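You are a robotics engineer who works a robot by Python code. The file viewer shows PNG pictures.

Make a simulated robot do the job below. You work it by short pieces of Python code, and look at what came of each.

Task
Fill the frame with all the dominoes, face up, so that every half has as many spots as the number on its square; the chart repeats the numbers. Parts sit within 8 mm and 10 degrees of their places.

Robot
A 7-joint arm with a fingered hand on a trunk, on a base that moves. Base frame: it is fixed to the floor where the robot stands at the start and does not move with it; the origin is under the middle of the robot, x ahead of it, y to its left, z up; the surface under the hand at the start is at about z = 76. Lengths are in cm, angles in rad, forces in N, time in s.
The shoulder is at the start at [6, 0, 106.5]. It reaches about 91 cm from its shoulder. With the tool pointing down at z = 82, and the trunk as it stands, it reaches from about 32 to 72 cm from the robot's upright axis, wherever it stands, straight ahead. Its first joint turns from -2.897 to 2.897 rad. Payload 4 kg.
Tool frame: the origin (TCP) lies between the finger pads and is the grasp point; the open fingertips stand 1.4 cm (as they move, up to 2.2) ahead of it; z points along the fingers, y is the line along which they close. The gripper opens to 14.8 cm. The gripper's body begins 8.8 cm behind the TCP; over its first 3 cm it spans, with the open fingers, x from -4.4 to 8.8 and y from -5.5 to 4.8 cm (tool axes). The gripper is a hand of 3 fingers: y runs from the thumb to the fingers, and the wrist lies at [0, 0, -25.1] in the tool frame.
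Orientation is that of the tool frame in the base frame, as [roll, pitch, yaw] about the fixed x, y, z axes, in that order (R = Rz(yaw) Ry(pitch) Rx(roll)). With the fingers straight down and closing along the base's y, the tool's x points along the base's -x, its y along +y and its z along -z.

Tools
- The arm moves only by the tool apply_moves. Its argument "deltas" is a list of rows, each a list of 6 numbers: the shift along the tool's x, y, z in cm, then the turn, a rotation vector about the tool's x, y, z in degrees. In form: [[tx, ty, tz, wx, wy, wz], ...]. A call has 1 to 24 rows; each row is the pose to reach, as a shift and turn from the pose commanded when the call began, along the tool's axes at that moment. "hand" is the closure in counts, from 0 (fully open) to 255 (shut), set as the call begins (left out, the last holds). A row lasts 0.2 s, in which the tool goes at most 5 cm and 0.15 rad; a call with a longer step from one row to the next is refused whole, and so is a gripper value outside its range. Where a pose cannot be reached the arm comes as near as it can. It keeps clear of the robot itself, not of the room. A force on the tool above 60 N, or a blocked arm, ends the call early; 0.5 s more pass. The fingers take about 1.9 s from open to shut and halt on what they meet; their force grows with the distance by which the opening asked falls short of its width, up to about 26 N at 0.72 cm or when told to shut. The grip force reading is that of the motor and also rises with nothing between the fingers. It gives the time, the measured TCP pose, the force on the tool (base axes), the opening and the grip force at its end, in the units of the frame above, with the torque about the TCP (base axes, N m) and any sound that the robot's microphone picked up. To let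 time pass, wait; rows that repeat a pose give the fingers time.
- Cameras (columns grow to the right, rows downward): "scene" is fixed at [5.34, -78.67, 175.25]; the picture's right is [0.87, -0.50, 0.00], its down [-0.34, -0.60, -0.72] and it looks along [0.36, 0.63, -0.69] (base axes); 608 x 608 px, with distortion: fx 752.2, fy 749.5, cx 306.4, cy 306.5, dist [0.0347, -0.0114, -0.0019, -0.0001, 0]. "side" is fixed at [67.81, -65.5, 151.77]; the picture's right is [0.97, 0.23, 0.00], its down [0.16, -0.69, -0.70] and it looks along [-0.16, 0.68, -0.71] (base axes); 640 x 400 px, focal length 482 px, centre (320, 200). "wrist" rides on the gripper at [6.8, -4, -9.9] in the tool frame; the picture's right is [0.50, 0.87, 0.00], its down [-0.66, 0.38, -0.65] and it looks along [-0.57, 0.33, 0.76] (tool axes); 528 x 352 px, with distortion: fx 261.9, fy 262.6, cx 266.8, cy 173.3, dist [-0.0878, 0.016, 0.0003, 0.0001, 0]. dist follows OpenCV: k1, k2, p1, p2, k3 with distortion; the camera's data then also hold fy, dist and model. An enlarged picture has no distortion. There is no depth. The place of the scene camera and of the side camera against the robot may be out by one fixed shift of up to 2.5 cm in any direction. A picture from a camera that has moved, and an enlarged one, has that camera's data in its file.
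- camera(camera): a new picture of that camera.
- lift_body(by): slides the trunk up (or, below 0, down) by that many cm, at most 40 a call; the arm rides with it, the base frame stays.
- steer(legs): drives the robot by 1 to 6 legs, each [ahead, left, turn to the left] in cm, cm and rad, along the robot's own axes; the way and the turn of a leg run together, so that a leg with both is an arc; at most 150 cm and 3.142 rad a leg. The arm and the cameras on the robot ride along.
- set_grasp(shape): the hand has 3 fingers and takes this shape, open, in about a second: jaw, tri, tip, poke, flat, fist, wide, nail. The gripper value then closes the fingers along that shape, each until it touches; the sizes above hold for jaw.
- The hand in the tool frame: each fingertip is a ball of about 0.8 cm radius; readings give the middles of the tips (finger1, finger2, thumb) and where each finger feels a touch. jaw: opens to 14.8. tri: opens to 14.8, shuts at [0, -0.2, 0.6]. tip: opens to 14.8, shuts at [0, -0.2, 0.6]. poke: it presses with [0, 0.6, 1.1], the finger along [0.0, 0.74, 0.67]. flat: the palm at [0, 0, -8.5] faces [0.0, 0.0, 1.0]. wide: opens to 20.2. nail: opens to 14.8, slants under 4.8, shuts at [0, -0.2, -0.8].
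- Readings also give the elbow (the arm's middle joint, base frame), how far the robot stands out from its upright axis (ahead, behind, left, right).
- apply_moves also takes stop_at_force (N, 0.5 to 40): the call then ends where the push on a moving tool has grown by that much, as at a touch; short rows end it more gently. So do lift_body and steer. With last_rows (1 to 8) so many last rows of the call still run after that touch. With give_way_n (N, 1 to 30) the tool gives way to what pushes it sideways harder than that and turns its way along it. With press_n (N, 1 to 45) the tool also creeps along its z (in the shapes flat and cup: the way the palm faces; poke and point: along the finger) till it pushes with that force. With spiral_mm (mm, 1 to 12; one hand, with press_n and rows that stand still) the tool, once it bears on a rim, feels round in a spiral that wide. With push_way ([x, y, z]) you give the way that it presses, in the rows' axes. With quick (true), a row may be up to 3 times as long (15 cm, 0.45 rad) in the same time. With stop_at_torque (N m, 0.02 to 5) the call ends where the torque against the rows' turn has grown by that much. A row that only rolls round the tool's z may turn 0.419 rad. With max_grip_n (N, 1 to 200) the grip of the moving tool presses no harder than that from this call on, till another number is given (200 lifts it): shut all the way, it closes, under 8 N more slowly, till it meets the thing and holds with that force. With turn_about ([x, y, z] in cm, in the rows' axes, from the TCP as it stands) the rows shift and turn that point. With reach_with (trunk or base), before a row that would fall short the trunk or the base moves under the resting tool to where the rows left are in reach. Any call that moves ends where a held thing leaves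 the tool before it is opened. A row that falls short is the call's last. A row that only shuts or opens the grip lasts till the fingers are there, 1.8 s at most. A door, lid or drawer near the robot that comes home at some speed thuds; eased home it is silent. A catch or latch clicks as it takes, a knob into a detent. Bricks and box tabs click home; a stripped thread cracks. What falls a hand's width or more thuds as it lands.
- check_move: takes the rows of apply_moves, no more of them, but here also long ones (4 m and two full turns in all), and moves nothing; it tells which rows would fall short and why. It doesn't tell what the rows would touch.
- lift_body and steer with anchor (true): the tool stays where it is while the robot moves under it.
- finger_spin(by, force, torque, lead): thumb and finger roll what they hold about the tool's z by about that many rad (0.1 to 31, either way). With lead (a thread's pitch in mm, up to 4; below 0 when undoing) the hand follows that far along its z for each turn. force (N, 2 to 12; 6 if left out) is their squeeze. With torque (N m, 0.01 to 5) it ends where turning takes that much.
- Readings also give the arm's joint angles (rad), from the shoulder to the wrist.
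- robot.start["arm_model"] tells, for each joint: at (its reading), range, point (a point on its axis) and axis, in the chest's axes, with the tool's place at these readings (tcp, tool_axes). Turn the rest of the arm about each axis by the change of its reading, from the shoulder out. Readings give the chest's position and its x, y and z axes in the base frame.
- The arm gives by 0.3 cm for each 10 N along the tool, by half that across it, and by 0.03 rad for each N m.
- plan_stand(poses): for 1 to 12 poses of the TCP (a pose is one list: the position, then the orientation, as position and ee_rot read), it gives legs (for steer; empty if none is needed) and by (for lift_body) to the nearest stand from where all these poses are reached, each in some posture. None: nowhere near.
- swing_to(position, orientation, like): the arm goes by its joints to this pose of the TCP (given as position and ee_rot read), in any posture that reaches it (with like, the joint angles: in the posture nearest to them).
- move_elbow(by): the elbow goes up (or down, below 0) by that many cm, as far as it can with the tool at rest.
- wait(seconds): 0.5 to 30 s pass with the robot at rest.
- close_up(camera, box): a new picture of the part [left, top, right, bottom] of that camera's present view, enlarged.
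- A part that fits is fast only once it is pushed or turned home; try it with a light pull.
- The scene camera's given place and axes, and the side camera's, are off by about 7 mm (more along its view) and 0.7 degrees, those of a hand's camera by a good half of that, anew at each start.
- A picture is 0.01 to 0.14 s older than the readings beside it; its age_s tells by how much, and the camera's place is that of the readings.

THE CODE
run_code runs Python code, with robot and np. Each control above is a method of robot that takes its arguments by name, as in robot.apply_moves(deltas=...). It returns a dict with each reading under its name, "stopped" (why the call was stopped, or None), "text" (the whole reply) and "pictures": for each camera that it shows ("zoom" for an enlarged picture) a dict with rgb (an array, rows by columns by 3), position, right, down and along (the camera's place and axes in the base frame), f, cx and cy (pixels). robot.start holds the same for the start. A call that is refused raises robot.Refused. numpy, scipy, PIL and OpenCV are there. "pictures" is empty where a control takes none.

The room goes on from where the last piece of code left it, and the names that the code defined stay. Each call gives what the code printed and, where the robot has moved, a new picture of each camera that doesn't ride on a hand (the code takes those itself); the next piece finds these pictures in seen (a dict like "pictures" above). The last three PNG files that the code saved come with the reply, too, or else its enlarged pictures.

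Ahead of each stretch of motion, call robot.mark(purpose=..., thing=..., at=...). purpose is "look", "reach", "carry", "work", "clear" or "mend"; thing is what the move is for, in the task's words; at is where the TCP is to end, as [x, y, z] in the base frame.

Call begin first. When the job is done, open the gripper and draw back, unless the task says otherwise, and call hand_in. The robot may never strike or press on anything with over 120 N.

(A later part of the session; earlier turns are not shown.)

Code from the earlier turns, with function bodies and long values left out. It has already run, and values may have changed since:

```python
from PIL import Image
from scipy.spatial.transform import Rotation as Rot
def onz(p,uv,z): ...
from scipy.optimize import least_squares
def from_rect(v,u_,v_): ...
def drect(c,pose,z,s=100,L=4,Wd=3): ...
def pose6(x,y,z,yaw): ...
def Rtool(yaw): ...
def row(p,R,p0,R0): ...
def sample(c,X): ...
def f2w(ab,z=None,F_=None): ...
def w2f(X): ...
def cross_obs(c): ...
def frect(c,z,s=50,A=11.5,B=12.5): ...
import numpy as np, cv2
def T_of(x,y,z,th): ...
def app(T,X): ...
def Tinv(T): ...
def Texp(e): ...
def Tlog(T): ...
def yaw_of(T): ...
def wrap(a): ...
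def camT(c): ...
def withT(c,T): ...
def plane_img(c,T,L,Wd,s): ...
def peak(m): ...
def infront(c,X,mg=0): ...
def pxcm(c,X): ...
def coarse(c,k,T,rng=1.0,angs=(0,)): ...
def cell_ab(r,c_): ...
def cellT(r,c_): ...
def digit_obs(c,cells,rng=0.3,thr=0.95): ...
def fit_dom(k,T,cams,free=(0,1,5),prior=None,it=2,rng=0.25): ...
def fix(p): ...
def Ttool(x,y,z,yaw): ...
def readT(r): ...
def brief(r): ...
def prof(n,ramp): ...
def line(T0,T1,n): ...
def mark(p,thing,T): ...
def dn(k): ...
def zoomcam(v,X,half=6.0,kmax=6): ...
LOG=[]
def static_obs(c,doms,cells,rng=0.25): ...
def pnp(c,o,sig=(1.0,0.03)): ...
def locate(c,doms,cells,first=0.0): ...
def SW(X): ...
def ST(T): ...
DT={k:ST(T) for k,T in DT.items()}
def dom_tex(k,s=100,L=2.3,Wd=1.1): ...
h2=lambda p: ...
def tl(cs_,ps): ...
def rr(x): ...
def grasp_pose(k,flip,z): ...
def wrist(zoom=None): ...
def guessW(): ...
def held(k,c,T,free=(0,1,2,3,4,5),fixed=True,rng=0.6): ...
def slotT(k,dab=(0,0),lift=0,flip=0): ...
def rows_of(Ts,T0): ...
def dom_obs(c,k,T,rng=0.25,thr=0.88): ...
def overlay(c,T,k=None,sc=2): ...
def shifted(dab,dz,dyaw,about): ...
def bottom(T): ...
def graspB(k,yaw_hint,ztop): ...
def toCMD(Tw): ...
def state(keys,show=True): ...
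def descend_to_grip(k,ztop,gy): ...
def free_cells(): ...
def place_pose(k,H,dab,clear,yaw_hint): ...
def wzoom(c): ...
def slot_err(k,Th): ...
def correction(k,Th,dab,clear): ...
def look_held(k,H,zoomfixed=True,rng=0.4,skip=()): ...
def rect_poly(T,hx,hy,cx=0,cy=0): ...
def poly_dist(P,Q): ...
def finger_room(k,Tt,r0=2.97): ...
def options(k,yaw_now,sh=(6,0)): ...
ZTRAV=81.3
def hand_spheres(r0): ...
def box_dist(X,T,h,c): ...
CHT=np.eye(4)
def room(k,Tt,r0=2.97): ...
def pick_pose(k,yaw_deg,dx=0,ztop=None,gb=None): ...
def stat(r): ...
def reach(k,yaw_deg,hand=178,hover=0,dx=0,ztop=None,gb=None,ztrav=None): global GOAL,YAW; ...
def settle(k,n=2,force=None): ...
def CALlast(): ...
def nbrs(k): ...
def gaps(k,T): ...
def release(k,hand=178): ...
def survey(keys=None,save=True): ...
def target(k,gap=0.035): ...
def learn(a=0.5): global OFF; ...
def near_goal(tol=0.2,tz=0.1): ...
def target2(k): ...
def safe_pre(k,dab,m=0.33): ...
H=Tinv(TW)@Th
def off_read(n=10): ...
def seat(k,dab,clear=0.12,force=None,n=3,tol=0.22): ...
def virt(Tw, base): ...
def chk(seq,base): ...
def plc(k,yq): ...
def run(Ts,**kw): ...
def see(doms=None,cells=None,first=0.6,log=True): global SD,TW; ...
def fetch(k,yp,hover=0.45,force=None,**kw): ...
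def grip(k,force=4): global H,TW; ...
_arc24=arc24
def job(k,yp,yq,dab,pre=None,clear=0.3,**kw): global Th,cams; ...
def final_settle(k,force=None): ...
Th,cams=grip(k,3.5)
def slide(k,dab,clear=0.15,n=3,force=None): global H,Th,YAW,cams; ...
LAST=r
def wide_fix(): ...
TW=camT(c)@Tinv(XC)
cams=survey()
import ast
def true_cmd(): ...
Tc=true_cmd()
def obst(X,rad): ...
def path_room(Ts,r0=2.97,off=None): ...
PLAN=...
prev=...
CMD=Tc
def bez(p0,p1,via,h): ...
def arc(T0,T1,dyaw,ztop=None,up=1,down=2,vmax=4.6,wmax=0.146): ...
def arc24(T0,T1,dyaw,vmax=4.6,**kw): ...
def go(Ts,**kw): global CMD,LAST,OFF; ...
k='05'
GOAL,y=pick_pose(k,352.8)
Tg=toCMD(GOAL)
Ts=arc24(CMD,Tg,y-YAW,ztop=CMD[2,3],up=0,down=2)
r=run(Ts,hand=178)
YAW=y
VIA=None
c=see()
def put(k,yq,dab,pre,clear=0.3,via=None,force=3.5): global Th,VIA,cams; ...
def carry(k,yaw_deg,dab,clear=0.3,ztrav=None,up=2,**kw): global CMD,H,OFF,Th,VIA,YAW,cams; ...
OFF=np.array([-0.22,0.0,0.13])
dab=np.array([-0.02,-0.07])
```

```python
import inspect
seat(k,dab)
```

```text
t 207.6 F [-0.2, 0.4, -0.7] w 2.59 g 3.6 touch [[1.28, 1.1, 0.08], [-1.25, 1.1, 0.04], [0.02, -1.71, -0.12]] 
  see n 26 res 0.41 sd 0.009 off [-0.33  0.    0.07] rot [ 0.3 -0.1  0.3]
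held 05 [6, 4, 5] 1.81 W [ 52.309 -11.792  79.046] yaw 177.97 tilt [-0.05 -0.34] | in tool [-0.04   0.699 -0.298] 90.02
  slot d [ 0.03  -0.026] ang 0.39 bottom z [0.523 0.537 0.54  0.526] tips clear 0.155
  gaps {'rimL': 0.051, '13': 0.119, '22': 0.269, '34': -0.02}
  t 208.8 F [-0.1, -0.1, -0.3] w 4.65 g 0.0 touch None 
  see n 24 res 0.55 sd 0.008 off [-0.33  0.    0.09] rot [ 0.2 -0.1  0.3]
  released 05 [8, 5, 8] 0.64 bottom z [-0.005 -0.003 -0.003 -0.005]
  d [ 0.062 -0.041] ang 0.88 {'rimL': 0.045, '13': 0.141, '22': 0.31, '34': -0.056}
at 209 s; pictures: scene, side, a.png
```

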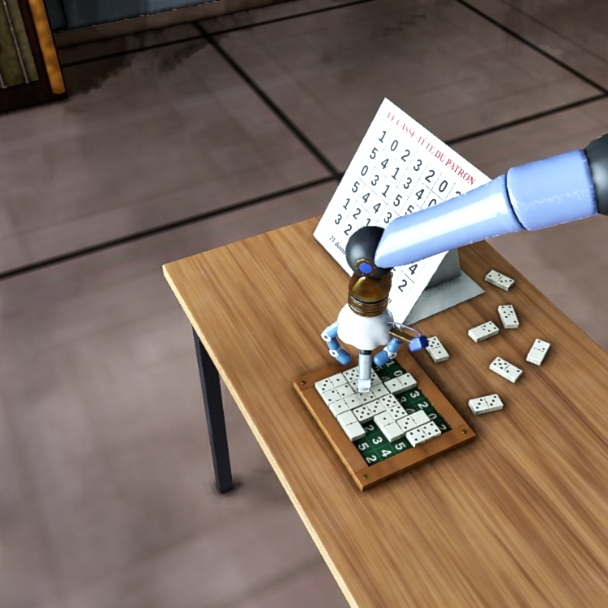

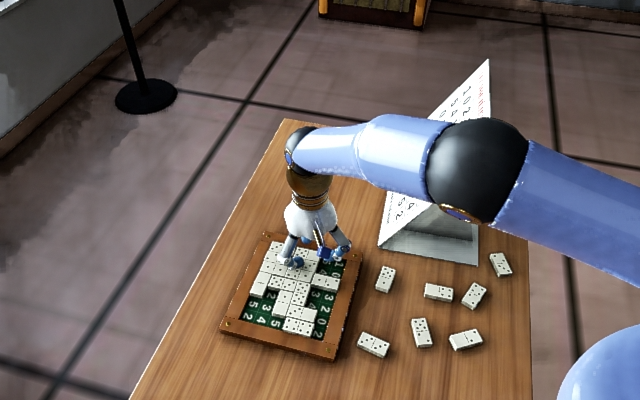

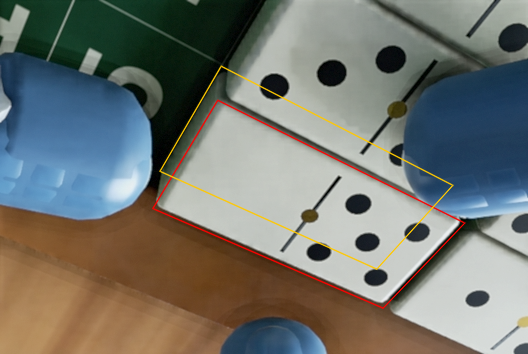

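```python
for kk in ['04','15','33','24','02','23','45','25']:
    print(kk,DT[kk][:3,3].round(2),round(np.degrees(yaw_of(DT[kk])),1))
Tp,y=pick_pose('04',268.7)[:2]
for r0 in (2.97,2.8,2.6): print(r0,room('04',Tp,r0))
for via in [None,(66,-17),(66,-19),(66,-22),(70,-20)]:
    VIA=via; Tg=toCMD(Tp); Tg[2,3]+=0.45
    Ts=_arc24(CMD,Tg,y-YAW,ztop=ZTRAV) if False else arc(CMD,Tg,y-YAW,ztop=ZTRAV)
    print(via,len(Ts),round(path_room(Ts),2))
VIA=None
```

```text
04 [ 77.09 -13.5   77.31] -1.3
15 [ 67.37 -12.82  77.31] 80.9
33 [ 67.15 -26.28  77.31] -14.0
24 [ 83.27 -12.73  77.31] 64.4
02 [ 82.07 -21.8   77.31] 29.2
23 [88.16 -4.51 77.31] -69.9
45 [90.23 15.89 77.31] -103.5
25 [ 74.72 -22.19  77.31] 108.4
2.97 [(0.04, '24'), (0.58, 'own'), (1.49, '25')]
2.8 [(0.1, '24'), (0.43, 'own'), (1.61, '25')]
2.6 [(0.18, '24'), (0.25, 'own'), (1.75, '25')]
None 11 0.37
(66, -17) 11 1.55
(66, -19) 11 2.09
(66, -22) 11 2.76
(70, -20) 11 2.7
at 209 s; pictures: none, as the robot has not moved
```

```python
for yy in (268.7,88.7):
    Tp,y=pick_pose('04',yy)[:2]
    print(yy,room('04',Tp),round(path_room([toCMD(Tp)]),2))
    for gb in (0.68,0.55,0.45):
        Tp,y=pick_pose('04',yy,gb=gb)[:2]; print('  gb',gb,room('04',Tp,2.97),room('04',Tp,2.75))
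survey()
for d in [(-0.2,0),(-0.1,0),(0,0),(0,0.3)]:
    print(d,gaps('04',slotT('04',np.array(d,float))))
```

```text
268.7 [(0.04, '24'), (0.58, 'own'), (1.49, '25')] 2.75
  gb 0.68 [(0.04, '24'), (0.58, 'own'), (1.49, '25')] [(0.12, '24'), (0.38, 'own'), (1.64, '25')]
  gb 0.55 [(0.08, '24'), (0.46, 'own'), (1.49, '25')] [(0.18, '24'), (0.27, 'own'), (1.64, '25')]
  gb 0.45 [(0.13, '24'), (0.37, 'own'), (1.5, '25')] [(0.19, 'own'), (0.21, '24'), (1.64, '25')]
88.7 [(-1.85, 'chart'), (0.58, 'own'), (2.42, '15')] -1.85
  gb 0.68 [(-1.85, 'chart'), (0.58, 'own'), (2.42, '15')] [(-1.85, 'chart'), (0.38, 'own'), (2.6, '15')]
  gb 0.55 [(-1.74, 'chart'), (0.46, 'own'), (2.53, '15')] [(-1.74, 'chart'), (0.27, 'own'), (2.71, '15')]
  gb 0.45 [(-1.65, 'chart'), (0.37, 'own'), (2.61, '15')] [(-1.65, 'chart'), (0.19, 'own'), (2.77, '24')]
  survey 13(0.03,0.01,0.1) 22(-0.07,0.07,-0.2) 11(0.05,0.13,-0.1) 00(0.08,0.16,-1.0) 34(0.03,0.01,0.2) 14(-0.11,0.09,0.2) 35(0.16,-0.06,1.0) 55(0.12,0.07,0.7) 01(0.19,-0.09,0.8) 03(0.18,0.07,0.2) 44(0.39,-0.04,0.0) 12(-0.04,-0.04,-0.3) 05(0.06,-0.04,0.9)
(-0.2, 0) {'rimF': 0.281, '34': -0.077, '14': 0.076, '12': 0.108, '05': 0.073}
(-0.1, 0) {'rimF': 0.181, '34': 0.023, '14': 0.176, '12': 0.108, '05': 0.075}
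(0, 0) {'rimF': 0.081, '34': 0.123, '14': 0.276, '12': 0.108, '05': 0.082}
(0, 0.3) {'rimF': 0.081, '34': 0.124, '14': 0.285, '12': 0.408, '05': 0.082}
at 209 s; pictures: 691_zoom.png, 692_zoom.png, 693_zoom.png
```

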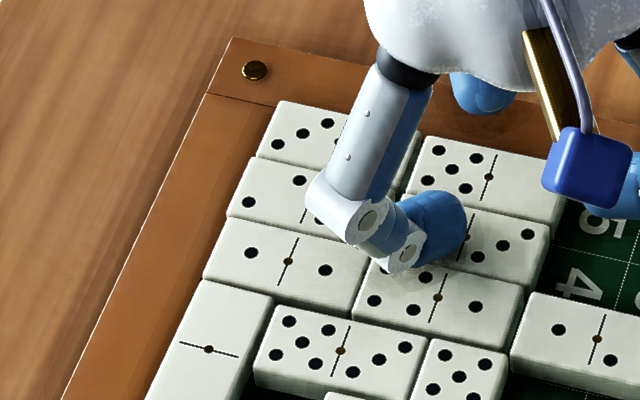

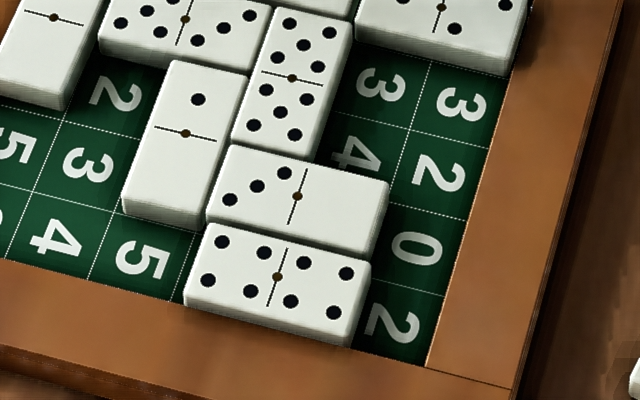

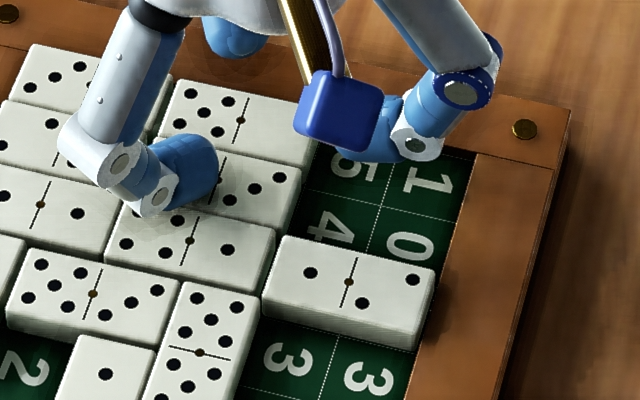

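```python
k='04'; VIA=(66,-19.5)
try: c=reach(k,268.7,hand=184,hover=0.55,gb=0.6)
finally: VIA=None
learn(0.3); print(SD.max())
survey()
print(room(k,GOAL,2.79), room(k,TW,2.79))
Image.fromarray(c['rgb']).save('a.png')
```

```text
04 room [(0.14, '24'), (0.35, 'own'), (1.61, '25')]
  t 211.3 F [-0.5, -0.8, -0.5] w 4.11 g 0.0 touch None 
  see n 24 res 0.35 sd 0.003 off [-0.28  0.08  0.12] rot [ 0.1  0.  -0.2]
  err to grip pose [0.09 0.03 0.59] joints [0.41, 0.88, -0.326, 2.129, 1.016, 0.295, -1.555]
0.003
  survey 13(0.03,0.01,0.0) 22(-0.07,0.07,-0.2) 11(0.05,0.13,-0.1) 00(0.08,0.16,-1.0) 34(0.04,0.01,0.3) 14(-0.11,0.09,0.2) 35(0.16,-0.06,1.0) 55(0.12,0.07,0.7) 01(0.19,-0.09,0.8) 03(0.18,0.07,0.2) 44(0.39,-0.04,-0.0) 12(-0.04,-0.04,-0.3) 05(0.06,-0.04,0.9)
[(0.14, '24'), (0.35, 'own'), (1.61, '25')] [(0.59, 'own'), (0.67, '24'), (2.07, '25')]
at 211 s; pictures: scene, side, a.png
```

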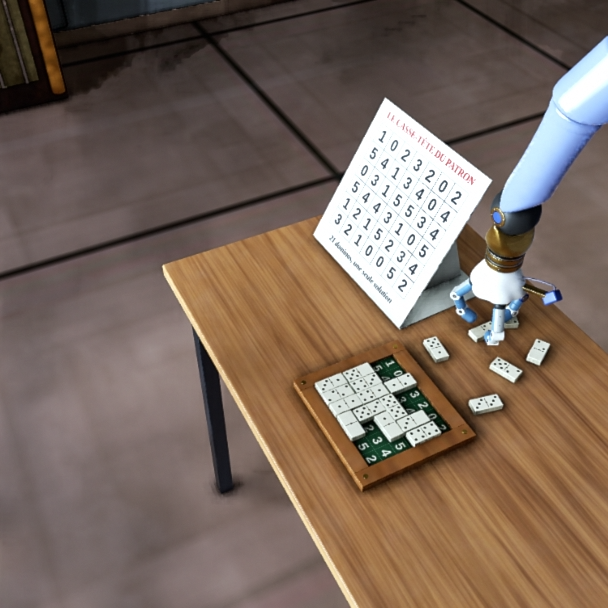

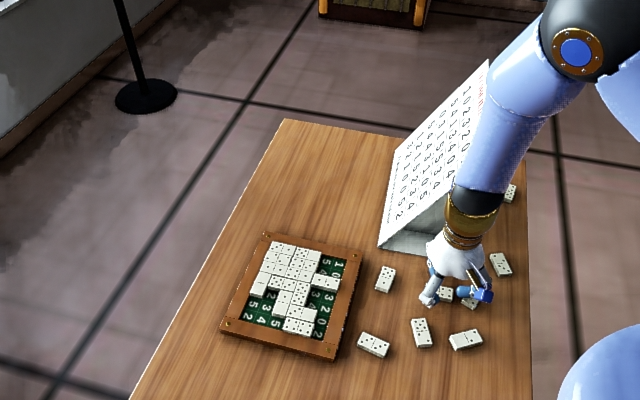

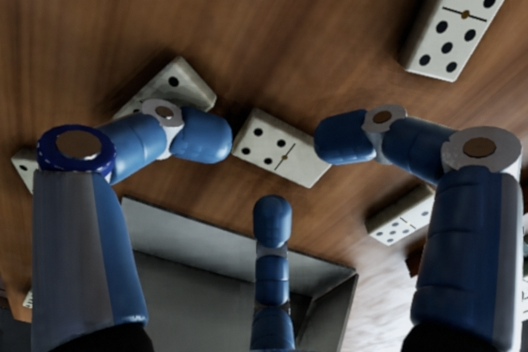

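```python
final_settle(k,force=4)
print(room(k,TW,2.79))
```

```text
t 212.0 F [-0.5, -0.1, -0.2] w 4.11 g 0.1 touch None 
  see n 24 res 0.37 sd 0.002 off [-0.28  0.13  0.07] rot [ 0.2  0.  -0.2]
  err to grip pose [ 0.05 -0.   -0.05]
[(0.1, '24'), (0.32, 'own'), (1.61, '25')]
at 212 s; pictures: scene, side
```

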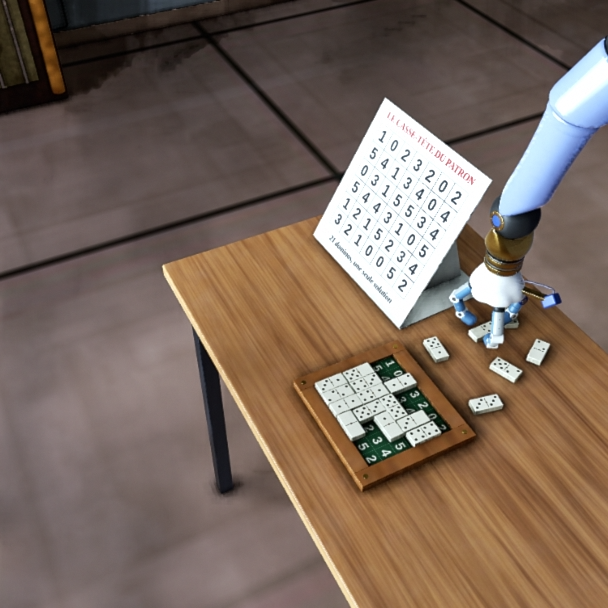

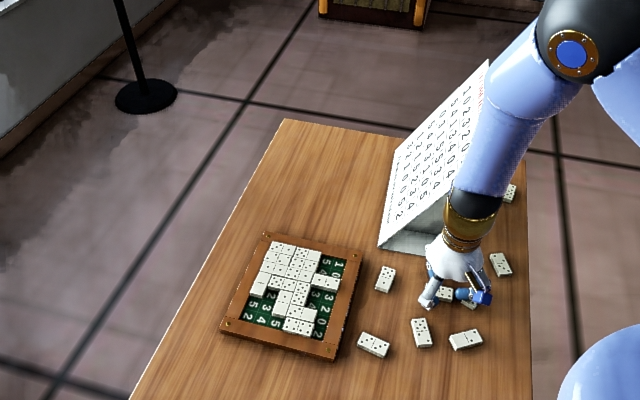

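```python
def carry_room(k,yq,pre,clear,vias,Hn=None):
    global VIA
    Hn=Tinv(TW)@DT[k] if Hn is None else Hn
    y0=np.radians(yq); Tp=place_pose(k,Hn,np.array(pre,float),clear,y0); y=y0+wrap(yaw_of(Tp)-y0); out=[]
    for v in vias:
        VIA=v
        try: Ts=arc24(CMD,toCMD(Tp),y-YAW,ztop=ZTRAV,up=2,down=2,vmax=3.6)
        finally: VIA=None
        out.append((v,len(Ts),round(path_room(Ts),2)))
    return out
o=carry_room(k,87.6,(0.2,0.22),0.45,[None,(66,-18),(66,-21),(62,-24)]); print(o)
via=next(v for v,n,m in o if m>=1.8)
dab=np.array([-0.16,-0.07])
put(k,87.6,dab,(0.2,0.22),clear=0.45,via=via)
```

```text
[(None, 24, 1.97), ((66, -18), 24, 2.45), ((66, -21), 24, 2.56), ((62, -24), 24, 2.58)]
  aim [-0.16 -0.07] {'rimF': 0.241, '34': -0.039, '14': 0.117, '12': 0.038, '05': 0.146} pre {'rimF': -0.119, '34': 0.322, '14': 0.478, '12': 0.329, '05': 0.282}
  t 213.6 F [-0.3, -0.4, -0.7] w 2.68 g 3.8 touch [[1.23, 1.13, -0.08], [-1.21, 1.16, -0.08], [0.06, -1.65, -0.21]] 
  see n 19 res 0.38 sd 0.006 off [-0.28  0.11  0.06] rot [ 0.1  0.  -0.2]
held 04 [5, 2, 3] 1.8 W [ 76.968 -13.466  77.372] yaw -1.5 tilt [-0.75 -0.24] | in tool [ 0.003  0.718 -0.33 ] -89.98
STOPPED stopped in row 7: the held thing left the tool; the commanded pose is now the measured one [74.85, -13.61, 81.23] None
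  t 215.4 F [0.2, 0.4, -0.4] w 1.53 g 0.2 touch None 
Traceback (most recent call last):
  File "code79", line 14, in <module>
    put(k,87.6,dab,(0.2,0.22),clear=0.45,via=via)
    ~~~^^^^^^^^^^^^^^^^^^^^^^^^^^^^^^^^^^^^^^^^^^
  File "code71", line 9, in put
    try: carry(k,yq,pre,clear)
         ~~~~~^^^^^^^^^^^^^^^^
  File "code71", line 22, in carry
    YAW=y; stat(r); print('  joints',r['joint angles'],r['fingertips'])
           ~~~~^^^
RuntimeError: stopped
at 216 s; pictures: scene, side, 712_zoom.png, 713_zoom.png, 714_zoom.png
```

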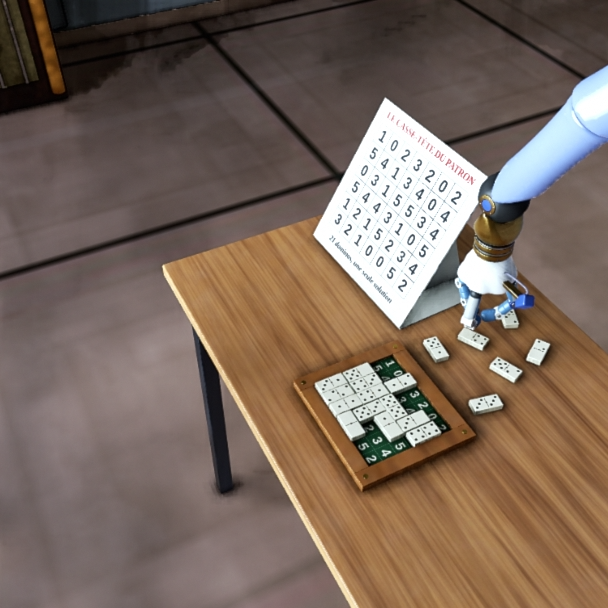

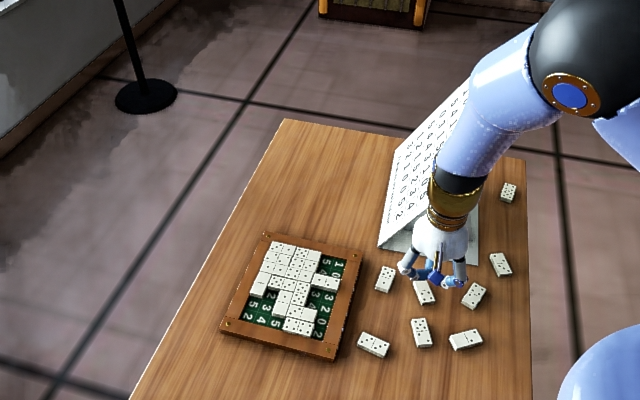

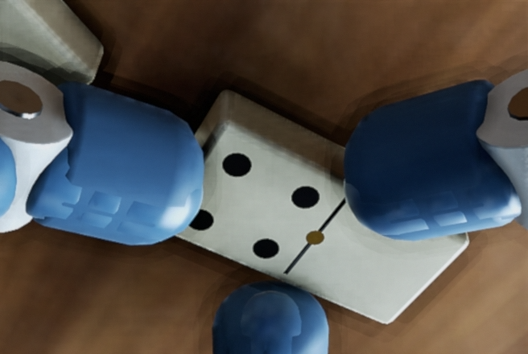

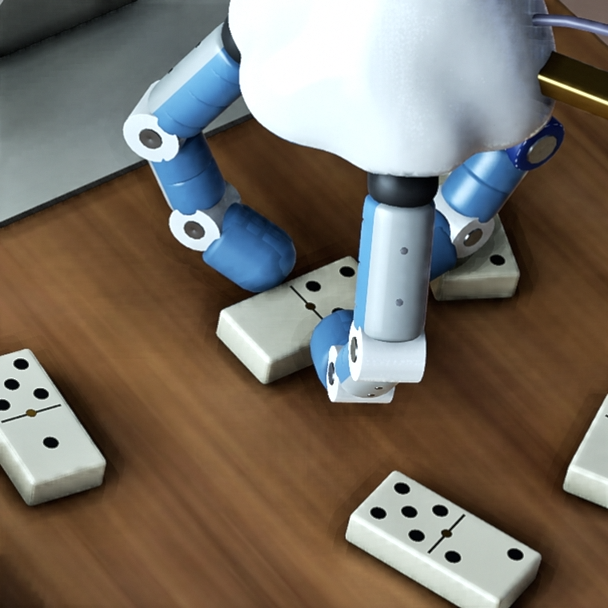

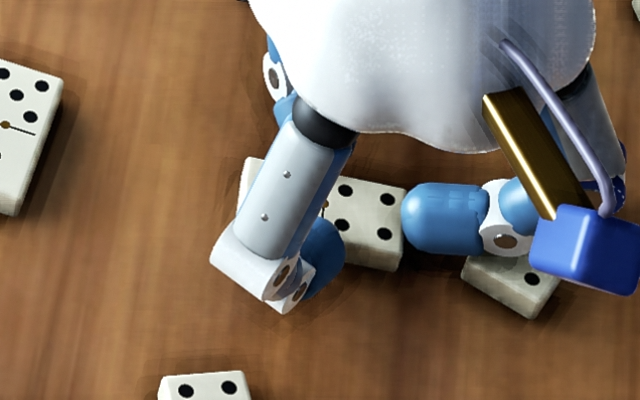

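```python
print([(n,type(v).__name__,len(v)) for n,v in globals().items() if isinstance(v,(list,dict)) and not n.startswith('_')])
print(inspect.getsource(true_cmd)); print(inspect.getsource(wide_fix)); 
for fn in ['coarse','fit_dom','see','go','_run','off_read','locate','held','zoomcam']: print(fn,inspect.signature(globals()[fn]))
print(CMD.round(3),np.degrees(yaw_of(CMD)),np.degrees(YAW))
z1=zoomcam('side',np.array([75,-13.5,77.3]),7); z2=zoomcam('scene',np.array([75,-13.5,77.3]),7)
w=wrist(); Image.fromarray(w['rgb']).save('a.png'); Image.fromarray(z1['rgb']).save('b.png'); Image.fromarray(z2['rgb']).save('c.png')
```

```text
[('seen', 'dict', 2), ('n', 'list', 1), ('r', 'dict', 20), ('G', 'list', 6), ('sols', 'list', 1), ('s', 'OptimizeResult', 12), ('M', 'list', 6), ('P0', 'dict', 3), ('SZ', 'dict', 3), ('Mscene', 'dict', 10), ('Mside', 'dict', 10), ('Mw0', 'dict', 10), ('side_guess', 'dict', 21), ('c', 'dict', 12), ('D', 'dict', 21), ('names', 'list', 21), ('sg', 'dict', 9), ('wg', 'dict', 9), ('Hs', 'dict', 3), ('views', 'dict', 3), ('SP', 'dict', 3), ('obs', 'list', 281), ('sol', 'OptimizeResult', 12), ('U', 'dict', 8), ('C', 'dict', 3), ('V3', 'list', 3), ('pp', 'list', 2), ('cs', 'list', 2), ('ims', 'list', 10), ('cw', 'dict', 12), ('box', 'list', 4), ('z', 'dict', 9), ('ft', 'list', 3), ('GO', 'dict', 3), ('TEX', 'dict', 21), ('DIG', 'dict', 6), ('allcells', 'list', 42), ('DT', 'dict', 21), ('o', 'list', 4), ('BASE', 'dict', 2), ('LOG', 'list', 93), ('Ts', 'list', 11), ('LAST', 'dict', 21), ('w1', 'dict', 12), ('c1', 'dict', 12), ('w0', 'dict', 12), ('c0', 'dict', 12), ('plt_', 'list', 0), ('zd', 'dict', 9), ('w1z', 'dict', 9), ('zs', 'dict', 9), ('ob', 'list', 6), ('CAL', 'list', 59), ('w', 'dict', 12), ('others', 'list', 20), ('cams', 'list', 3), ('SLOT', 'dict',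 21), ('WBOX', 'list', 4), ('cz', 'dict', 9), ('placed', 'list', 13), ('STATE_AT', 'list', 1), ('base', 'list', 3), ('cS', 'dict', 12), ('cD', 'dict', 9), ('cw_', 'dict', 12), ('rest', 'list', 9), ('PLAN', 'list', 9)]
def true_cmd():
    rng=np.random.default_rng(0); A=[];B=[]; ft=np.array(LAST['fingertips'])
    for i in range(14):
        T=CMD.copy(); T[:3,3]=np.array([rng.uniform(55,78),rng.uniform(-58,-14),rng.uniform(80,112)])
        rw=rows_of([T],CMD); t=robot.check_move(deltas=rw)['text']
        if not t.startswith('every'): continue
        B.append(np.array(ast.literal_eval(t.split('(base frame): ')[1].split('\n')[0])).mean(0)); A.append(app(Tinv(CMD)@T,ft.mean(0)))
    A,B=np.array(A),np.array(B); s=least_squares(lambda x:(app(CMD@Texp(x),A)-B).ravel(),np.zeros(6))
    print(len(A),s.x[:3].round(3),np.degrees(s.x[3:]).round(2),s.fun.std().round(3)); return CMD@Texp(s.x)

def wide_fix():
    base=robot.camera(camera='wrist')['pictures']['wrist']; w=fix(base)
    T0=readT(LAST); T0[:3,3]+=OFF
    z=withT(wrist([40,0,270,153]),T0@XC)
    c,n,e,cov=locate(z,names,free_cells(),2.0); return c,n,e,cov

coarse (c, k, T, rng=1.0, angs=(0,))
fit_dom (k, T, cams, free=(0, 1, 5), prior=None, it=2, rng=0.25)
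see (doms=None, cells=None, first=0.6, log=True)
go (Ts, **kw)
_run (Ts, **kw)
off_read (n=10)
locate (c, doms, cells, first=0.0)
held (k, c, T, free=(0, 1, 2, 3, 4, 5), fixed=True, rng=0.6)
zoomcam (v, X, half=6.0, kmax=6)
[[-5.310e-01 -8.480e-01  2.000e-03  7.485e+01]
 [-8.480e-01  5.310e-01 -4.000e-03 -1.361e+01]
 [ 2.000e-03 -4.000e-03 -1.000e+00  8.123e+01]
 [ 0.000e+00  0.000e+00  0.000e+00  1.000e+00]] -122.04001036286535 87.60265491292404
at 216 s; pictures: a.png, b.png, c.png
```

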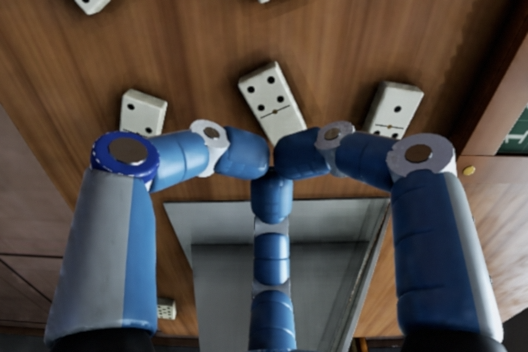

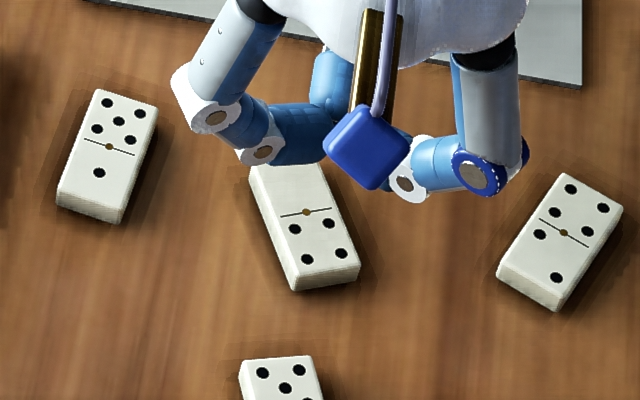

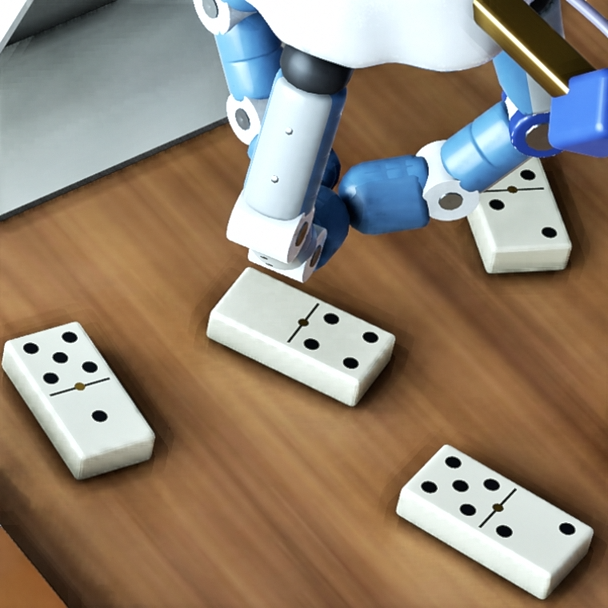

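```python
YAW=np.radians(268.7)+wrap(yaw_of(CMD)-np.radians(268.7)); print(np.degrees(YAW))
print(type(LOG[0]), LOG[0].keys() if isinstance(LOG[0],dict) else [type(x) for x in LOG[0]])
print(LAST.keys())
p4=onz(z2,(352,341),77.31) if False else None
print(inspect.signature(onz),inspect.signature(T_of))
```

```text
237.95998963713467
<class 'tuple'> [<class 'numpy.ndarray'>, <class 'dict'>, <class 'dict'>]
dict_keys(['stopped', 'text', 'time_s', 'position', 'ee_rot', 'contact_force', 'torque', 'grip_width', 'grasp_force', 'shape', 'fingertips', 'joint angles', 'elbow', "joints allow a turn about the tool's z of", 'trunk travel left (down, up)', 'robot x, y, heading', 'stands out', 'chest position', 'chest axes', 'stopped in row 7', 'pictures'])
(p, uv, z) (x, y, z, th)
at 216 s; pictures: none, as the robot has not moved
```

```python
for i,(T,kw,r) in enumerate(LOG):
    if r.get('grasp_force',0)>1 or r['stopped']:
        ft=np.array(r['fingertips']); 
        print(i,round(r['time_s'],1),{a:b for a,b in kw.items()},'w',r['grip_width'],'g',r['grasp_force'],'z',r['position'][2],'touch',r.get('touch'),'STOP' if r['stopped'] else '')
print(LOG[-2][2]['text'])
```

```text
Traceback (most recent call last):
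  File "code82", line 2, in <module>
    if r.get('grasp_force',0)>1 or r['stopped']:
                                   ~^^^^^^^^^^^
KeyError: 'stopped'
at 216 s; pictures: none, as the robot has not moved
```

```python
print(LOG[-2][1].keys(),LOG[-2][2].keys()); print(LOG[-2][2])
print(LOG[-2][1]['text'] if 'text' in LOG[-2][1] else LOG[-2][1])
```

```text
dict_keys(['stopped', 'text', 'time_s', 'position', 'ee_rot', 'contact_force', 'mean force', 'torque', 'grip_width', 'grasp_force', 'shape', 'fingertips', 'touch', 'joint angles', 'elbow', "joints allow a turn about the tool's z of", 'trunk travel left (down, up)', 'robot x, y, heading', 'stands out', 'chest position', 'chest axes']) dict_keys(['hand', 'max_grip_n'])
{'hand': 255, 'max_grip_n': 3.5}
time_s: 213.6
position: [78.01, -13.49, 76.97]
ee_rot: [3.141, 0.002, -1.596]
contact_force: [-0.3, -0.4, -0.7]
mean force: [0.18, 0.0, 0.24]
torque: [-0.01, 0.0, -0.01]
grip_width: 2.68
grasp_force: 3.8
shape: nail
fingertips: [[1.87, 0.97, -0.78], [-1.78, 1.02, -0.89], [0.03, -2.17, -0.91]]
touch: [[1.23, 1.13, -0.08], [-1.21, 1.16, -0.08], [0.06, -1.65, -0.21]]
joint angles: [0.426, 0.895, -0.305, 2.122, 1.028, 0.278, -1.567]
elbow: [80.94, -24.1, 132.39]
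joints allow a turn about the tool's z of: [4.712, -3.491]
trunk travel left (down, up): [-57.7, 1.3]
robot x, y, heading: [112.78, -36.16, -3.101]
stands out: [40.8, 32.7, 31.8, 30.6]
chest position: [112.84, -35.93, 114.26]
chest axes: [[-0.9993, -0.0363, -0.0001], [0.0363, -0.9993, 0.0], [-0.0001, 0.0, 1.0]]
at 216 s; pictures: none, as the robot has not moved
```

```python
for i,(T,r,kw) in enumerate(LOG):
    if r.get('grasp_force',0)>1 or r['stopped']:
        print(i,round(r['time_s'],1),kw,'w',r['grip_width'],'g',r['grasp_force'],'z',r['position'][2],'tips',r['fingertips'],'touch',r.get('touch'),'STOP' if r['stopped'] else '')
for i in (-4,-3): print(LOG[i][1]['fingertips'],LOG[i][1]['grip_width'])
```

```text
6], [-0.03, -1.76, 0.71]] 
10 19.9 {'hand': 255, 'max_grip_n': 3} w 2.53 g 2.6 z 77.94 tips [[1.74, 1.01, 0.63], [-1.83, 1.05, 0.57], [0.01, -2.2, 0.54]] touch [[1.05, 1.03, 0.73], [-1.25, 0.97, 0.8], [0.0, -1.56, 0.84]] 
11 20.9 {} w 2.38 g 3.3 z 79.24 tips [[1.54, 0.81, 0.5], [-1.63, 0.9, 0.48], [0.07, -1.81, 0.5]] touch [[1.08, 1.06, 1.41], [-1.31, 1.21, 1.43], None] STOP
12 24.5 {} w 2.37 g 3.2 z 78.64 tips [[1.54, 0.81, 0.5], [-1.58, 0.76, 0.41], [0.07, -1.81, 0.5]] touch [[1.06, 1.07, 1.41], [-1.15, 1.26, 1.39], None] 
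17 37.0 {'hand': 255, 'max_grip_n': 3} w 2.65 g 3.1 z 76.85 tips [[1.8, 0.89, -0.83], [-1.94, 0.99, -0.85], [0.02, -2.21, -0.87]] touch [[1.1, 1.08, 0.0], [-1.34, 1.15, 0.04], [0.4, -1.74, -0.23]] 
18 40.8 {} w 2.66 g 2.7 z 78.84 tips [[1.8, 0.89, -0.83], [-1.94, 0.99, -0.85], [0.02, -2.21, -0.87]] touch [[1.08, 1.03, -0.04], [-1.25, 1.18, -0.1], None] 
19 41.7 {} w 2.66 g 4.1 z 78.63 tips [[1.8, 0.89, -0.83], [-1.94, 0.99, -0.85], [0.02, -2.21, -0.87]] touch [[1.16, 0.95, -0.04], [-1.32, 1.21, -0.11], None] 
22 47.2 {'hand': 255, 'max_grip_n': 3} w 2.84 g 3.0 z 76.89 tips [[1.86, 0.96, -0.85], [-1.81, 1.02, -0.81], [-0.05, -2.31, -0.99]] touch [[1.2, 1.1, -0.08], [-1.24, 1.13, -0.11], None] 
23 48.2 {} w 2.79 g 2.4 z 78.2 tips [[1.88, 1.02, -0.85], [-1.81, 1.02, -0.81], [-0.05, -2.31, -0.99]] touch [[1.17, 1.1, -0.11], [-1.27, 1.11, -0.1], None] STOP
24 56.3 {'max_grip_n': 4.5} w 2.74 g 3.9 z 78.7 tips [[1.88, 1.02, -0.85], [-1.77, 1.08, -0.77], [0.03, -2.22, -0.91]] touch [[1.26, 1.08, -0.09], [-1.16, 1.05, -0.08], [-0.22, -1.74, -0.18]] 
25 57.0 {} w 2.74 g 4.0 z 78.64 tips [[1.88, 1.02, -0.85], [-1.77, 1.08, -0.77], [0.03, -2.22, -0.91]] touch [[1.23, 1.09, -0.15], [-1.21, 1.1, -0.19], [-0.29, -1.68, -0.2]] 
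29 64.0 {'hand': 255, 'max_grip_n': 4.5} w 2.72 g 4.7 z 76.93 tips [[1.76, 1.05, -0.8], [-1.94, 1.01, -0.81], [0.02, -2.29, -0.88]] touch [[1.17, 1.14, -0.15], [-1.19, 1.23, -0.02], [-0.02, -1.79, -0.11]] 
30 67.1 {} w 2.72 g 4.4 z 78.92 tips [[1.76, 1.05, -0.8], [-1.94, 1.01, -0.81], [0.03, -2.31, -0.83]] touch [[1.15, 1.06, -0.06], [-1.19, 1.23, -0.16], [0.3, -1.84, -0.1]] 
31 67.8 {} w 2.72 g 5.1 z 78.62 tips [[1.76, 1.05, -0.8], [-1.94, 1.01, -0.81], [0.03, -2.31, -0.83]] touch [[1.21, 1.06, -0.08], [-1.17, 1.23, -0.08], [0.31, -1.75, -0.06]] 
35 74.4 {'hand': 255, 'max_grip_n': 4.5} w 2.75 g 4.8 z 76.85 tips [[1.66, 0.79, -0.8], [-2.02, 1.0, -0.86], [0.03, -2.31, -0.88]] touch [[1.08, 1.0, -0.08], [-1.27, 1.17, -0.11], [0.33, -1.75, -0.16]] 
36 77.1 {} w 2.58 g 4.9 z 81.27 tips [[1.66, 0.79, -0.8], [-1.91, 0.95, -0.86], [0.03, -2.13, -0.83]] touch [[1.02, 0.9, 0.03], [-1.29, 0.95, -0.17], None] STOP
37 83.8 {} w 2.58 g 4.6 z 78.83 tips [[1.66, 0.79, -0.8], [-1.91, 0.95, -0.86], [0.03, -2.13, -0.83]] touch [[1.08, 0.86, 0.08], [-1.37, 1.05, -0.12], None] 
38 87.2 {} w 2.58 g 4.1 z 78.62 tips [[1.66, 0.79, -0.8], [-1.91, 0.95, -0.86], [0.03, -2.13, -0.83]] touch [[1.15, 0.89, 0.04], [-1.32, 1.09, -0.12], None] 
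42 96.3 {'hand': 255, 'max_grip_n': 4} w 2.63 g 3.8 z 76.96 tips [[1.78, 0.92, -0.82], [-1.98, 0.98, -0.76], [0.01, -2.14, -0.93]] touch [[1.2, 1.04, 0.02], [-1.34, 1.2, -0.12], [0.34, -1.54, -0.2]] 
43 99.6 {} w 2.62 g 4.1 z 78.69 tips [[1.78, 0.92, -0.82], [-1.98, 0.98, -0.76], [0.01, -2.14, -0.93]] touch [[1.23, 1.05, -0.09], [-1.24, 1.21, -0.09], [0.32, -1.66, -0.18]] 
44 100.5 {} w 2.62 g 4.2 z 78.55 tips [[1.78, 0.92, -0.82], [-1.98, 0.98, -0.76], [0.01, -2.14, -0.93]] touch [[1.2, 1.06, -0.09], [-1.2, 1.21, -0.07], [0.36, -1.61, -0.17]] 
47 105.5 {'hand': 255, 'max_grip_n': 4} w 2.77 g 3.9 z 76.91 tips [[1.8, 0.91, -0.84], [-1.85, 1.05, -0.77], [-0.05, -2.27, -0.91]] touch [[1.21, 1.08, -0.14], [-1.26, 1.11, -0.09], [0.21, -1.7, -0.13]] 
48 108.2 {} w 2.74 g 3.7 z 78.72 tips [[1.8, 0.91, -0.84], [-1.87, 0.89, -0.88], [0.0, -2.25, -0.89]] touch [[1.18, 1.13, -0.06], [-1.15, 1.18, -0.08], [-0.16, -1.65, -0.29]] 
49 108.9 {} w 2.69 g 4.4 z 78.67 tips [[1.86, 0.96, -0.84], [-1.87, 0.89, -0.88], [0.0, -2.25, -0.89]] touch [[1.27, 1.17, -0.06], [-1.21, 1.11, -0.07], [-0.44, -1.76, -0.17]] 
53 116.1 {'hand': 255, 'max_grip_n': 4} w 2.61 g 3.8 z 77.02 tips [[1.81, 0.91, -0.83], [-1.89, 0.97, -0.77], [-0.04, -2.26, -0.88]] touch [[1.15, 1.0, 0.08], [-1.24, 1.16, 0.02], [-0.1, -1.62, -0.24]] 
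54 118.4 {} w 2.54 g 3.6 z 78.77 tips [[1.81, 0.91, -0.83], [-1.74, 0.92, -0.75], [0.05, -2.13, -0.86]] touch [[1.13, 0.96, 0.04], [-1.31, 1.07, -0.03], [0.1, -1.6, -0.16]] 
55 119.3 {} w 2.54 g 3.4 z 78.6 tips [[1.81, 0.91, -0.83], [-1.74, 0.92, -0.75], [0.05, -2.13, -0.86]] touch [[1.08, 1.04, -0.03], [-1.3, 1.13, -0.08], [0.12, -1.61, -0.15]] 
59 127.1 {'hand': 255, 'max_grip_n': 4} w 2.53 g 4.2 z 76.83 tips [[1.93, 0.93, -0.67], [-1.82, 0.92, -0.79], [0.03, -2.2, -0.95]] touch [[1.17, 1.08, 0.09], [-1.15, 1.13, 0.03], [0.09, -1.62, -0.13]] 
60 129.8 {} w 2.52 g 4.4 z 81.37 tips [[1.87, 0.81, -0.67], [-1.83, 0.84, -0.82], [-0.03, -2.1, -0.91]] touch [[1.17, 0.92, -0.06], [-1.13, 0.92, -0.04], None] STOP
61 132.4 {} w 2.53 g 4.2 z 78.73 tips [[1.87, 0.81, -0.67], [-1.83, 0.84, -0.82], [-0.03, -2.1, -0.91]] touch [[1.17, 1.02, 0.06], [-1.14, 0.9, 0.01], None] 
62 135.9 {} w 2.53 g 4.4 z 78.66 tips [[1.87, 0.81, -0.67], [-1.83, 0.84, -0.82], [-0.03, -2.1, -0.91]] touch [[1.26, 0.96, -0.02], [-1.23, 0.85, 0.01], None] 
66 144.6 {'hand': 255, 'max_grip_n': 4} w 2.65 g 4.4 z 76.89 tips [[1.69, 0.93, -0.79], [-1.86, 1.01, -0.83], [-0.02, -2.18, -0.89]] touch [[1.09, 1.0, -0.02], [-1.35, 1.18, -0.1], [0.27, -1.78, -0.16]] 
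67 148.1 {} w 2.59 g 4.4 z 78.78 tips [[1.69, 0.93, -0.79], [-2.02, 1.08, -0.84], [-0.02, -2.18, -0.89]] touch [[1.12, 0.92, -0.02], [-1.31, 1.05, -0.08], [-0.31, -1.61, -0.08]] 
68 149.1 {} w 2.59 g 4.0 z 78.58 tips [[1.69, 0.93, -0.79], [-2.02, 1.08, -0.84], [-0.02, -2.18, -0.89]] touch [[1.14, 1.04, 0.01], [-1.28, 1.17, -0.03], [-0.38, -1.57, -0.16]] 
73 156.5 {'hand': 255, 'max_grip_n': 4} w 2.68 g 4.2 z 76.83 tips [[1.82, 1.03, -0.77], [-1.83, 0.93, -0.8], [-0.01, -2.15, -0.91]] touch [[1.26, 1.16, -0.1], [-1.1, 1.17, -0.03], [-0.4, -1.59, -0.24]] 
74 160.3 {} w 2.62 g 3.7 z 78.78 tips [[1.87, 0.89, -0.75], [-1.68, 0.95, -0.83], [-0.01, -2.15, -0.91]] touch [[1.4, 1.11, -0.13], [-1.03, 0.98, -0.09], [-0.05, -1.6, -0.17]] 
75 161.3 {} w 1.35 g 0.0 z 78.79 tips [[1.3, 0.69, -0.8], [-1.06, 0.56, -0.82], [0.02, -1.66, -0.82]] touch None STOP
78 167.2 {'hand': 255, 'max_grip_n': 3.5} w 2.65 g 4.1 z 76.88 tips [[1.77, 0.95, -0.72], [-1.87, 1.0, -0.79], [-0.02, -2.19, -0.86]] touch [[1.1, 1.18, -0.09], [-1.34, 1.14, 0.03], [-0.12, -1.56, -0.24]] 
79 170.9 {} w 2.65 g 3.8 z 79.1 tips [[1.68, 0.87, -0.82], [-1.87, 1.0, -0.79], [-0.02, -2.19, -0.86]] touch [[1.05, 1.1, -0.13], [-1.26, 1.18, -0.01], [0.04, -1.47, -0.21]] 
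80 171.9 {} w 2.65 g 4.0 z 78.58 tips [[1.68, 0.87, -0.82], [-1.87, 1.0, -0.79], [-0.02, -2.19, -0.86]] touch [[1.14, 1.08, -0.09], [-1.33, 1.23, -0.05], [0.11, -1.59, -0.17]] 
85 202.8 {'hand': 255, 'max_grip_n': 3.5} w 2.63 g 3.7 z 77.03 tips [[1.78, 0.87, -0.85], [-1.86, 0.94, -0.74], [0.02, -2.17, -0.95]] touch [[1.16, 1.07, -0.06], [-1.19, 1.11, -0.08], [-0.43, -1.72, -0.17]] 
86 206.5 {} w 2.68 g 3.9 z 78.72 tips [[1.78, 0.87, -0.85], [-1.86, 0.94, -0.74], [0.02, -2.17, -0.95]] touch [[1.21, 1.09, -0.1], [-1.18, 1.08, -0.11], [0.55, -1.73, -0.19]] 
87 207.6 {} w 2.59 g 3.6 z 78.81 tips [[1.78, 0.87, -0.85], [-1.86, 0.94, -0.74], [-0.08, -2.18, -0.69]] touch [[1.28, 1.1, 0.08], [-1.25, 1.1, 0.04], [0.02, -1.71, -0.12]] 
91 213.6 {'hand': 255, 'max_grip_n': 3.5} w 2.68 g 3.8 z 76.97 tips [[1.87, 0.97, -0.78], [-1.78, 1.02, -0.89], [0.03, -2.17, -0.91]] touch [[1.23, 1.13, -0.08], [-1.21, 1.16, -0.08], [0.06, -1.65, -0.21]] 
92 215.4 {'quick': True} w 1.53 g 0.2 z 81.23 tips [[1.3, 0.71, -0.82], [-1.29, 0.65, -0.79], [0.03, -1.63, -0.77]] touch None STOP
[[2.49, 1.42, -0.81], [-2.53, 1.48, -0.84], [-0.03, -2.85, -0.83]] 4.11
[[2.49, 1.42, -0.81], [-2.53, 1.48, -0.84], [-0.03, -2.85, -0.83]] 4.11
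at 216 s; pictures: none, as the robot has not moved
```

```python
pc=onz(z2,(303,323),77.31); p4=onz(z2,(341,341),77.31); print(pc,p4)
th=np.arctan2(p4[1]-pc[1],p4[0]-pc[0])
T,*rest_=fit_dom('04',T_of(pc[0],pc[1],77.31,th),[z1,z2],rng=0.4); print(T[:3,3].round(2),np.degrees(yaw_of(T)).round(1),rest_)
DT['04']=T
Image.fromarray(overlay(z2,[T]) if False else z2['rgb']).save('c.png')
for q in ['24','15','25']:
    Tq,*r_=fit_dom(q,DT[q],[z1,z2]); print(q,(Tq[:3,3]-DT[q][:3,3]).round(2),np.degrees(wrap(yaw_of(Tq)-yaw_of(DT[q]))).round(1),r_)
Tp,y=pick_pose('04',210)[:2]; print(np.degrees(y),Tp[:3,3].round(2),room('04',Tp))
CMD=true_cmd()
```

```text
[ 74.45344274 -13.98799198  77.31      ] [ 74.95535352 -15.08646161  77.31      ]
[ 74.46 -13.97  77.31] -65.6 [[7, 7], 0.8376725094060424]
24 [-0.   -0.01  0.  ] -0.0 [[9, 5], 0.8595628035360958]
15 [-0.  0.  0.] 0.1 [[9, 9], 0.8320969293517627]
25 [0. 0. 0.] -0.1 [[10], 0.37089727724863336]
204.3535103605148 [ 74.74 -14.59  77.1 ] [(0.58, 'own'), (1.21, '15'), (1.3, '25')]
14 [-0.03  -0.075 -0.089] [-0.03  0.01  0.05] 0.013
at 216 s; pictures: scene, side, c.png
```

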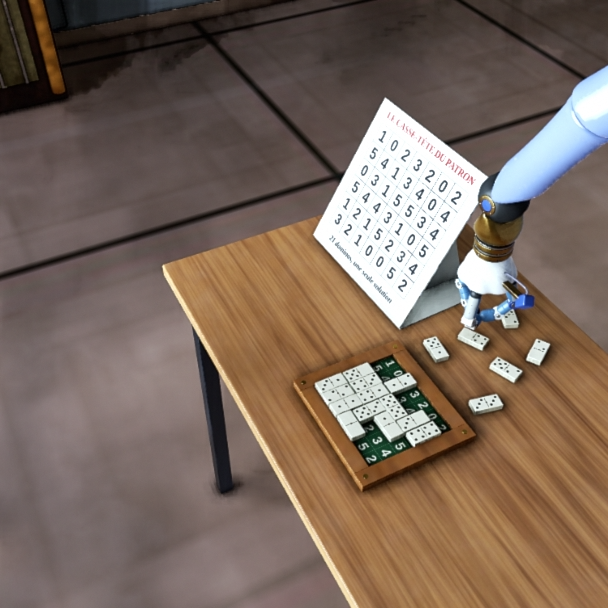

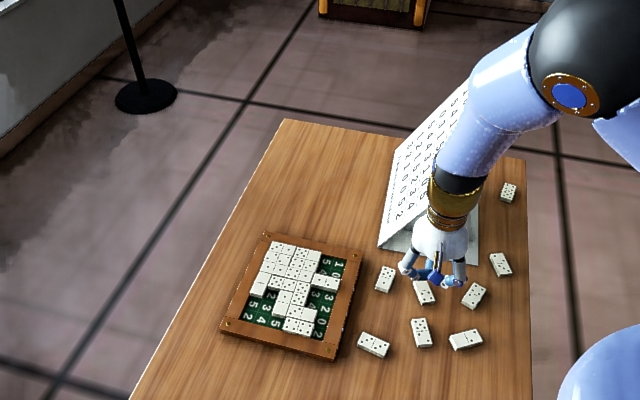

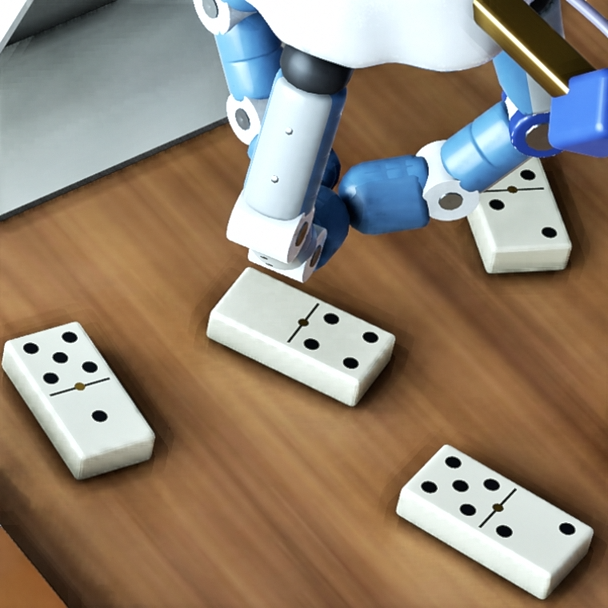

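```python
_mark=mark
def mark(purpose,thing,T): return _mark('mend' if MEND else purpose,thing,T)
MEND=True
c=reach(k,204.4,hover=0.45,ztop=-0.20,ztrav=CMD[2,3]); learn(0.3); print(SD.max())
final_settle(k)
MEND=False
```

```text
04 room [(0.58, 'own'), (1.22, '15'), (1.3, '25')]
  t 218.2 F [0.0, 0.1, -0.7] w 4.65 g 0.0 touch None 
  see n 33 res 0.47 sd 0.003 off [-0.29  0.07  0.05] rot [-0.2 -0.   0.1]
  err to grip pose [ 0.03 -0.04  0.41] joints [0.124, 0.99, -0.586, 2.063, 1.246, 0.513, -0.494]
0.003
  t 218.8 F [-0.3, 0.0, 0.3] w 4.65 g 0.0 touch None 
  see n 33 res 0.39 sd 0.003 off [-0.33  0.02  0.11] rot [-0.1 -0.1  0.2]
  err to grip pose [-0.06  0.03  0.06]
  t 219.3 F [-0.1, -0.2, -0.3] w 4.65 g 0.1 touch None 
  see n 32 res 0.41 sd 0.003 off [-0.33  0.05  0.05] rot [-0.2 -0.1  0.2]
  err to grip pose [ 0.01 -0.03 -0.06]
at 219 s; pictures: scene, side
```

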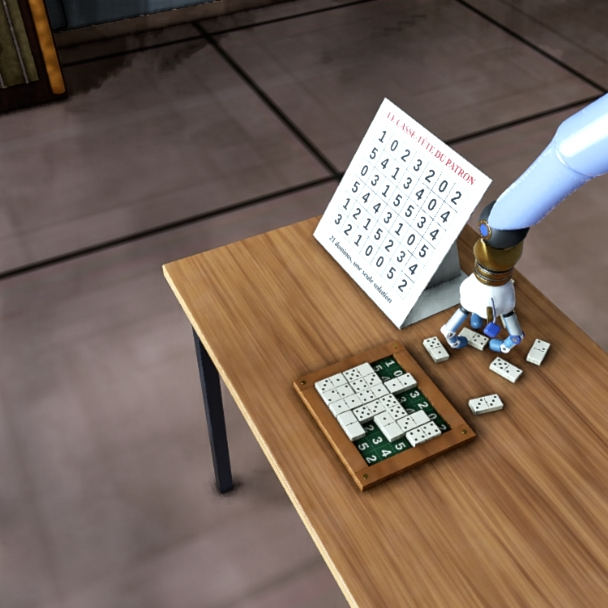

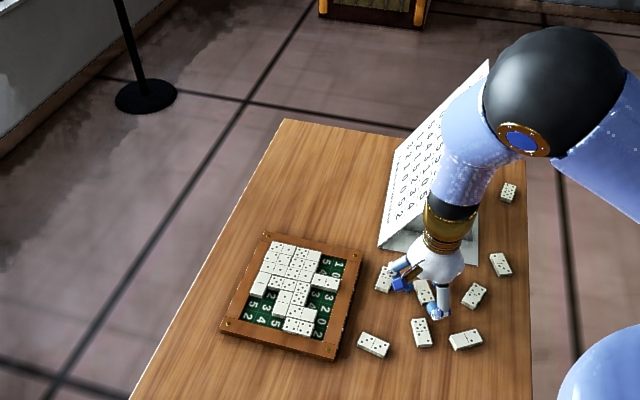

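```python
MEND=True
c=settle(k,1)
MEND=False
print((Tinv(TW)@DT[k])[:3,3].round(3))
```

```text
t 220.0 F [0.0, 0.2, -0.2] w 4.65 g 0.1 touch None 
  see n 33 res 0.56 sd 0.003 off [-0.29  0.05  0.03] rot [-0.1 -0.   0.2]
  err to grip pose [ 0.04  0.02 -0.02]
[ 0.041  0.7   -0.221]
at 220 s; pictures: scene, side
```

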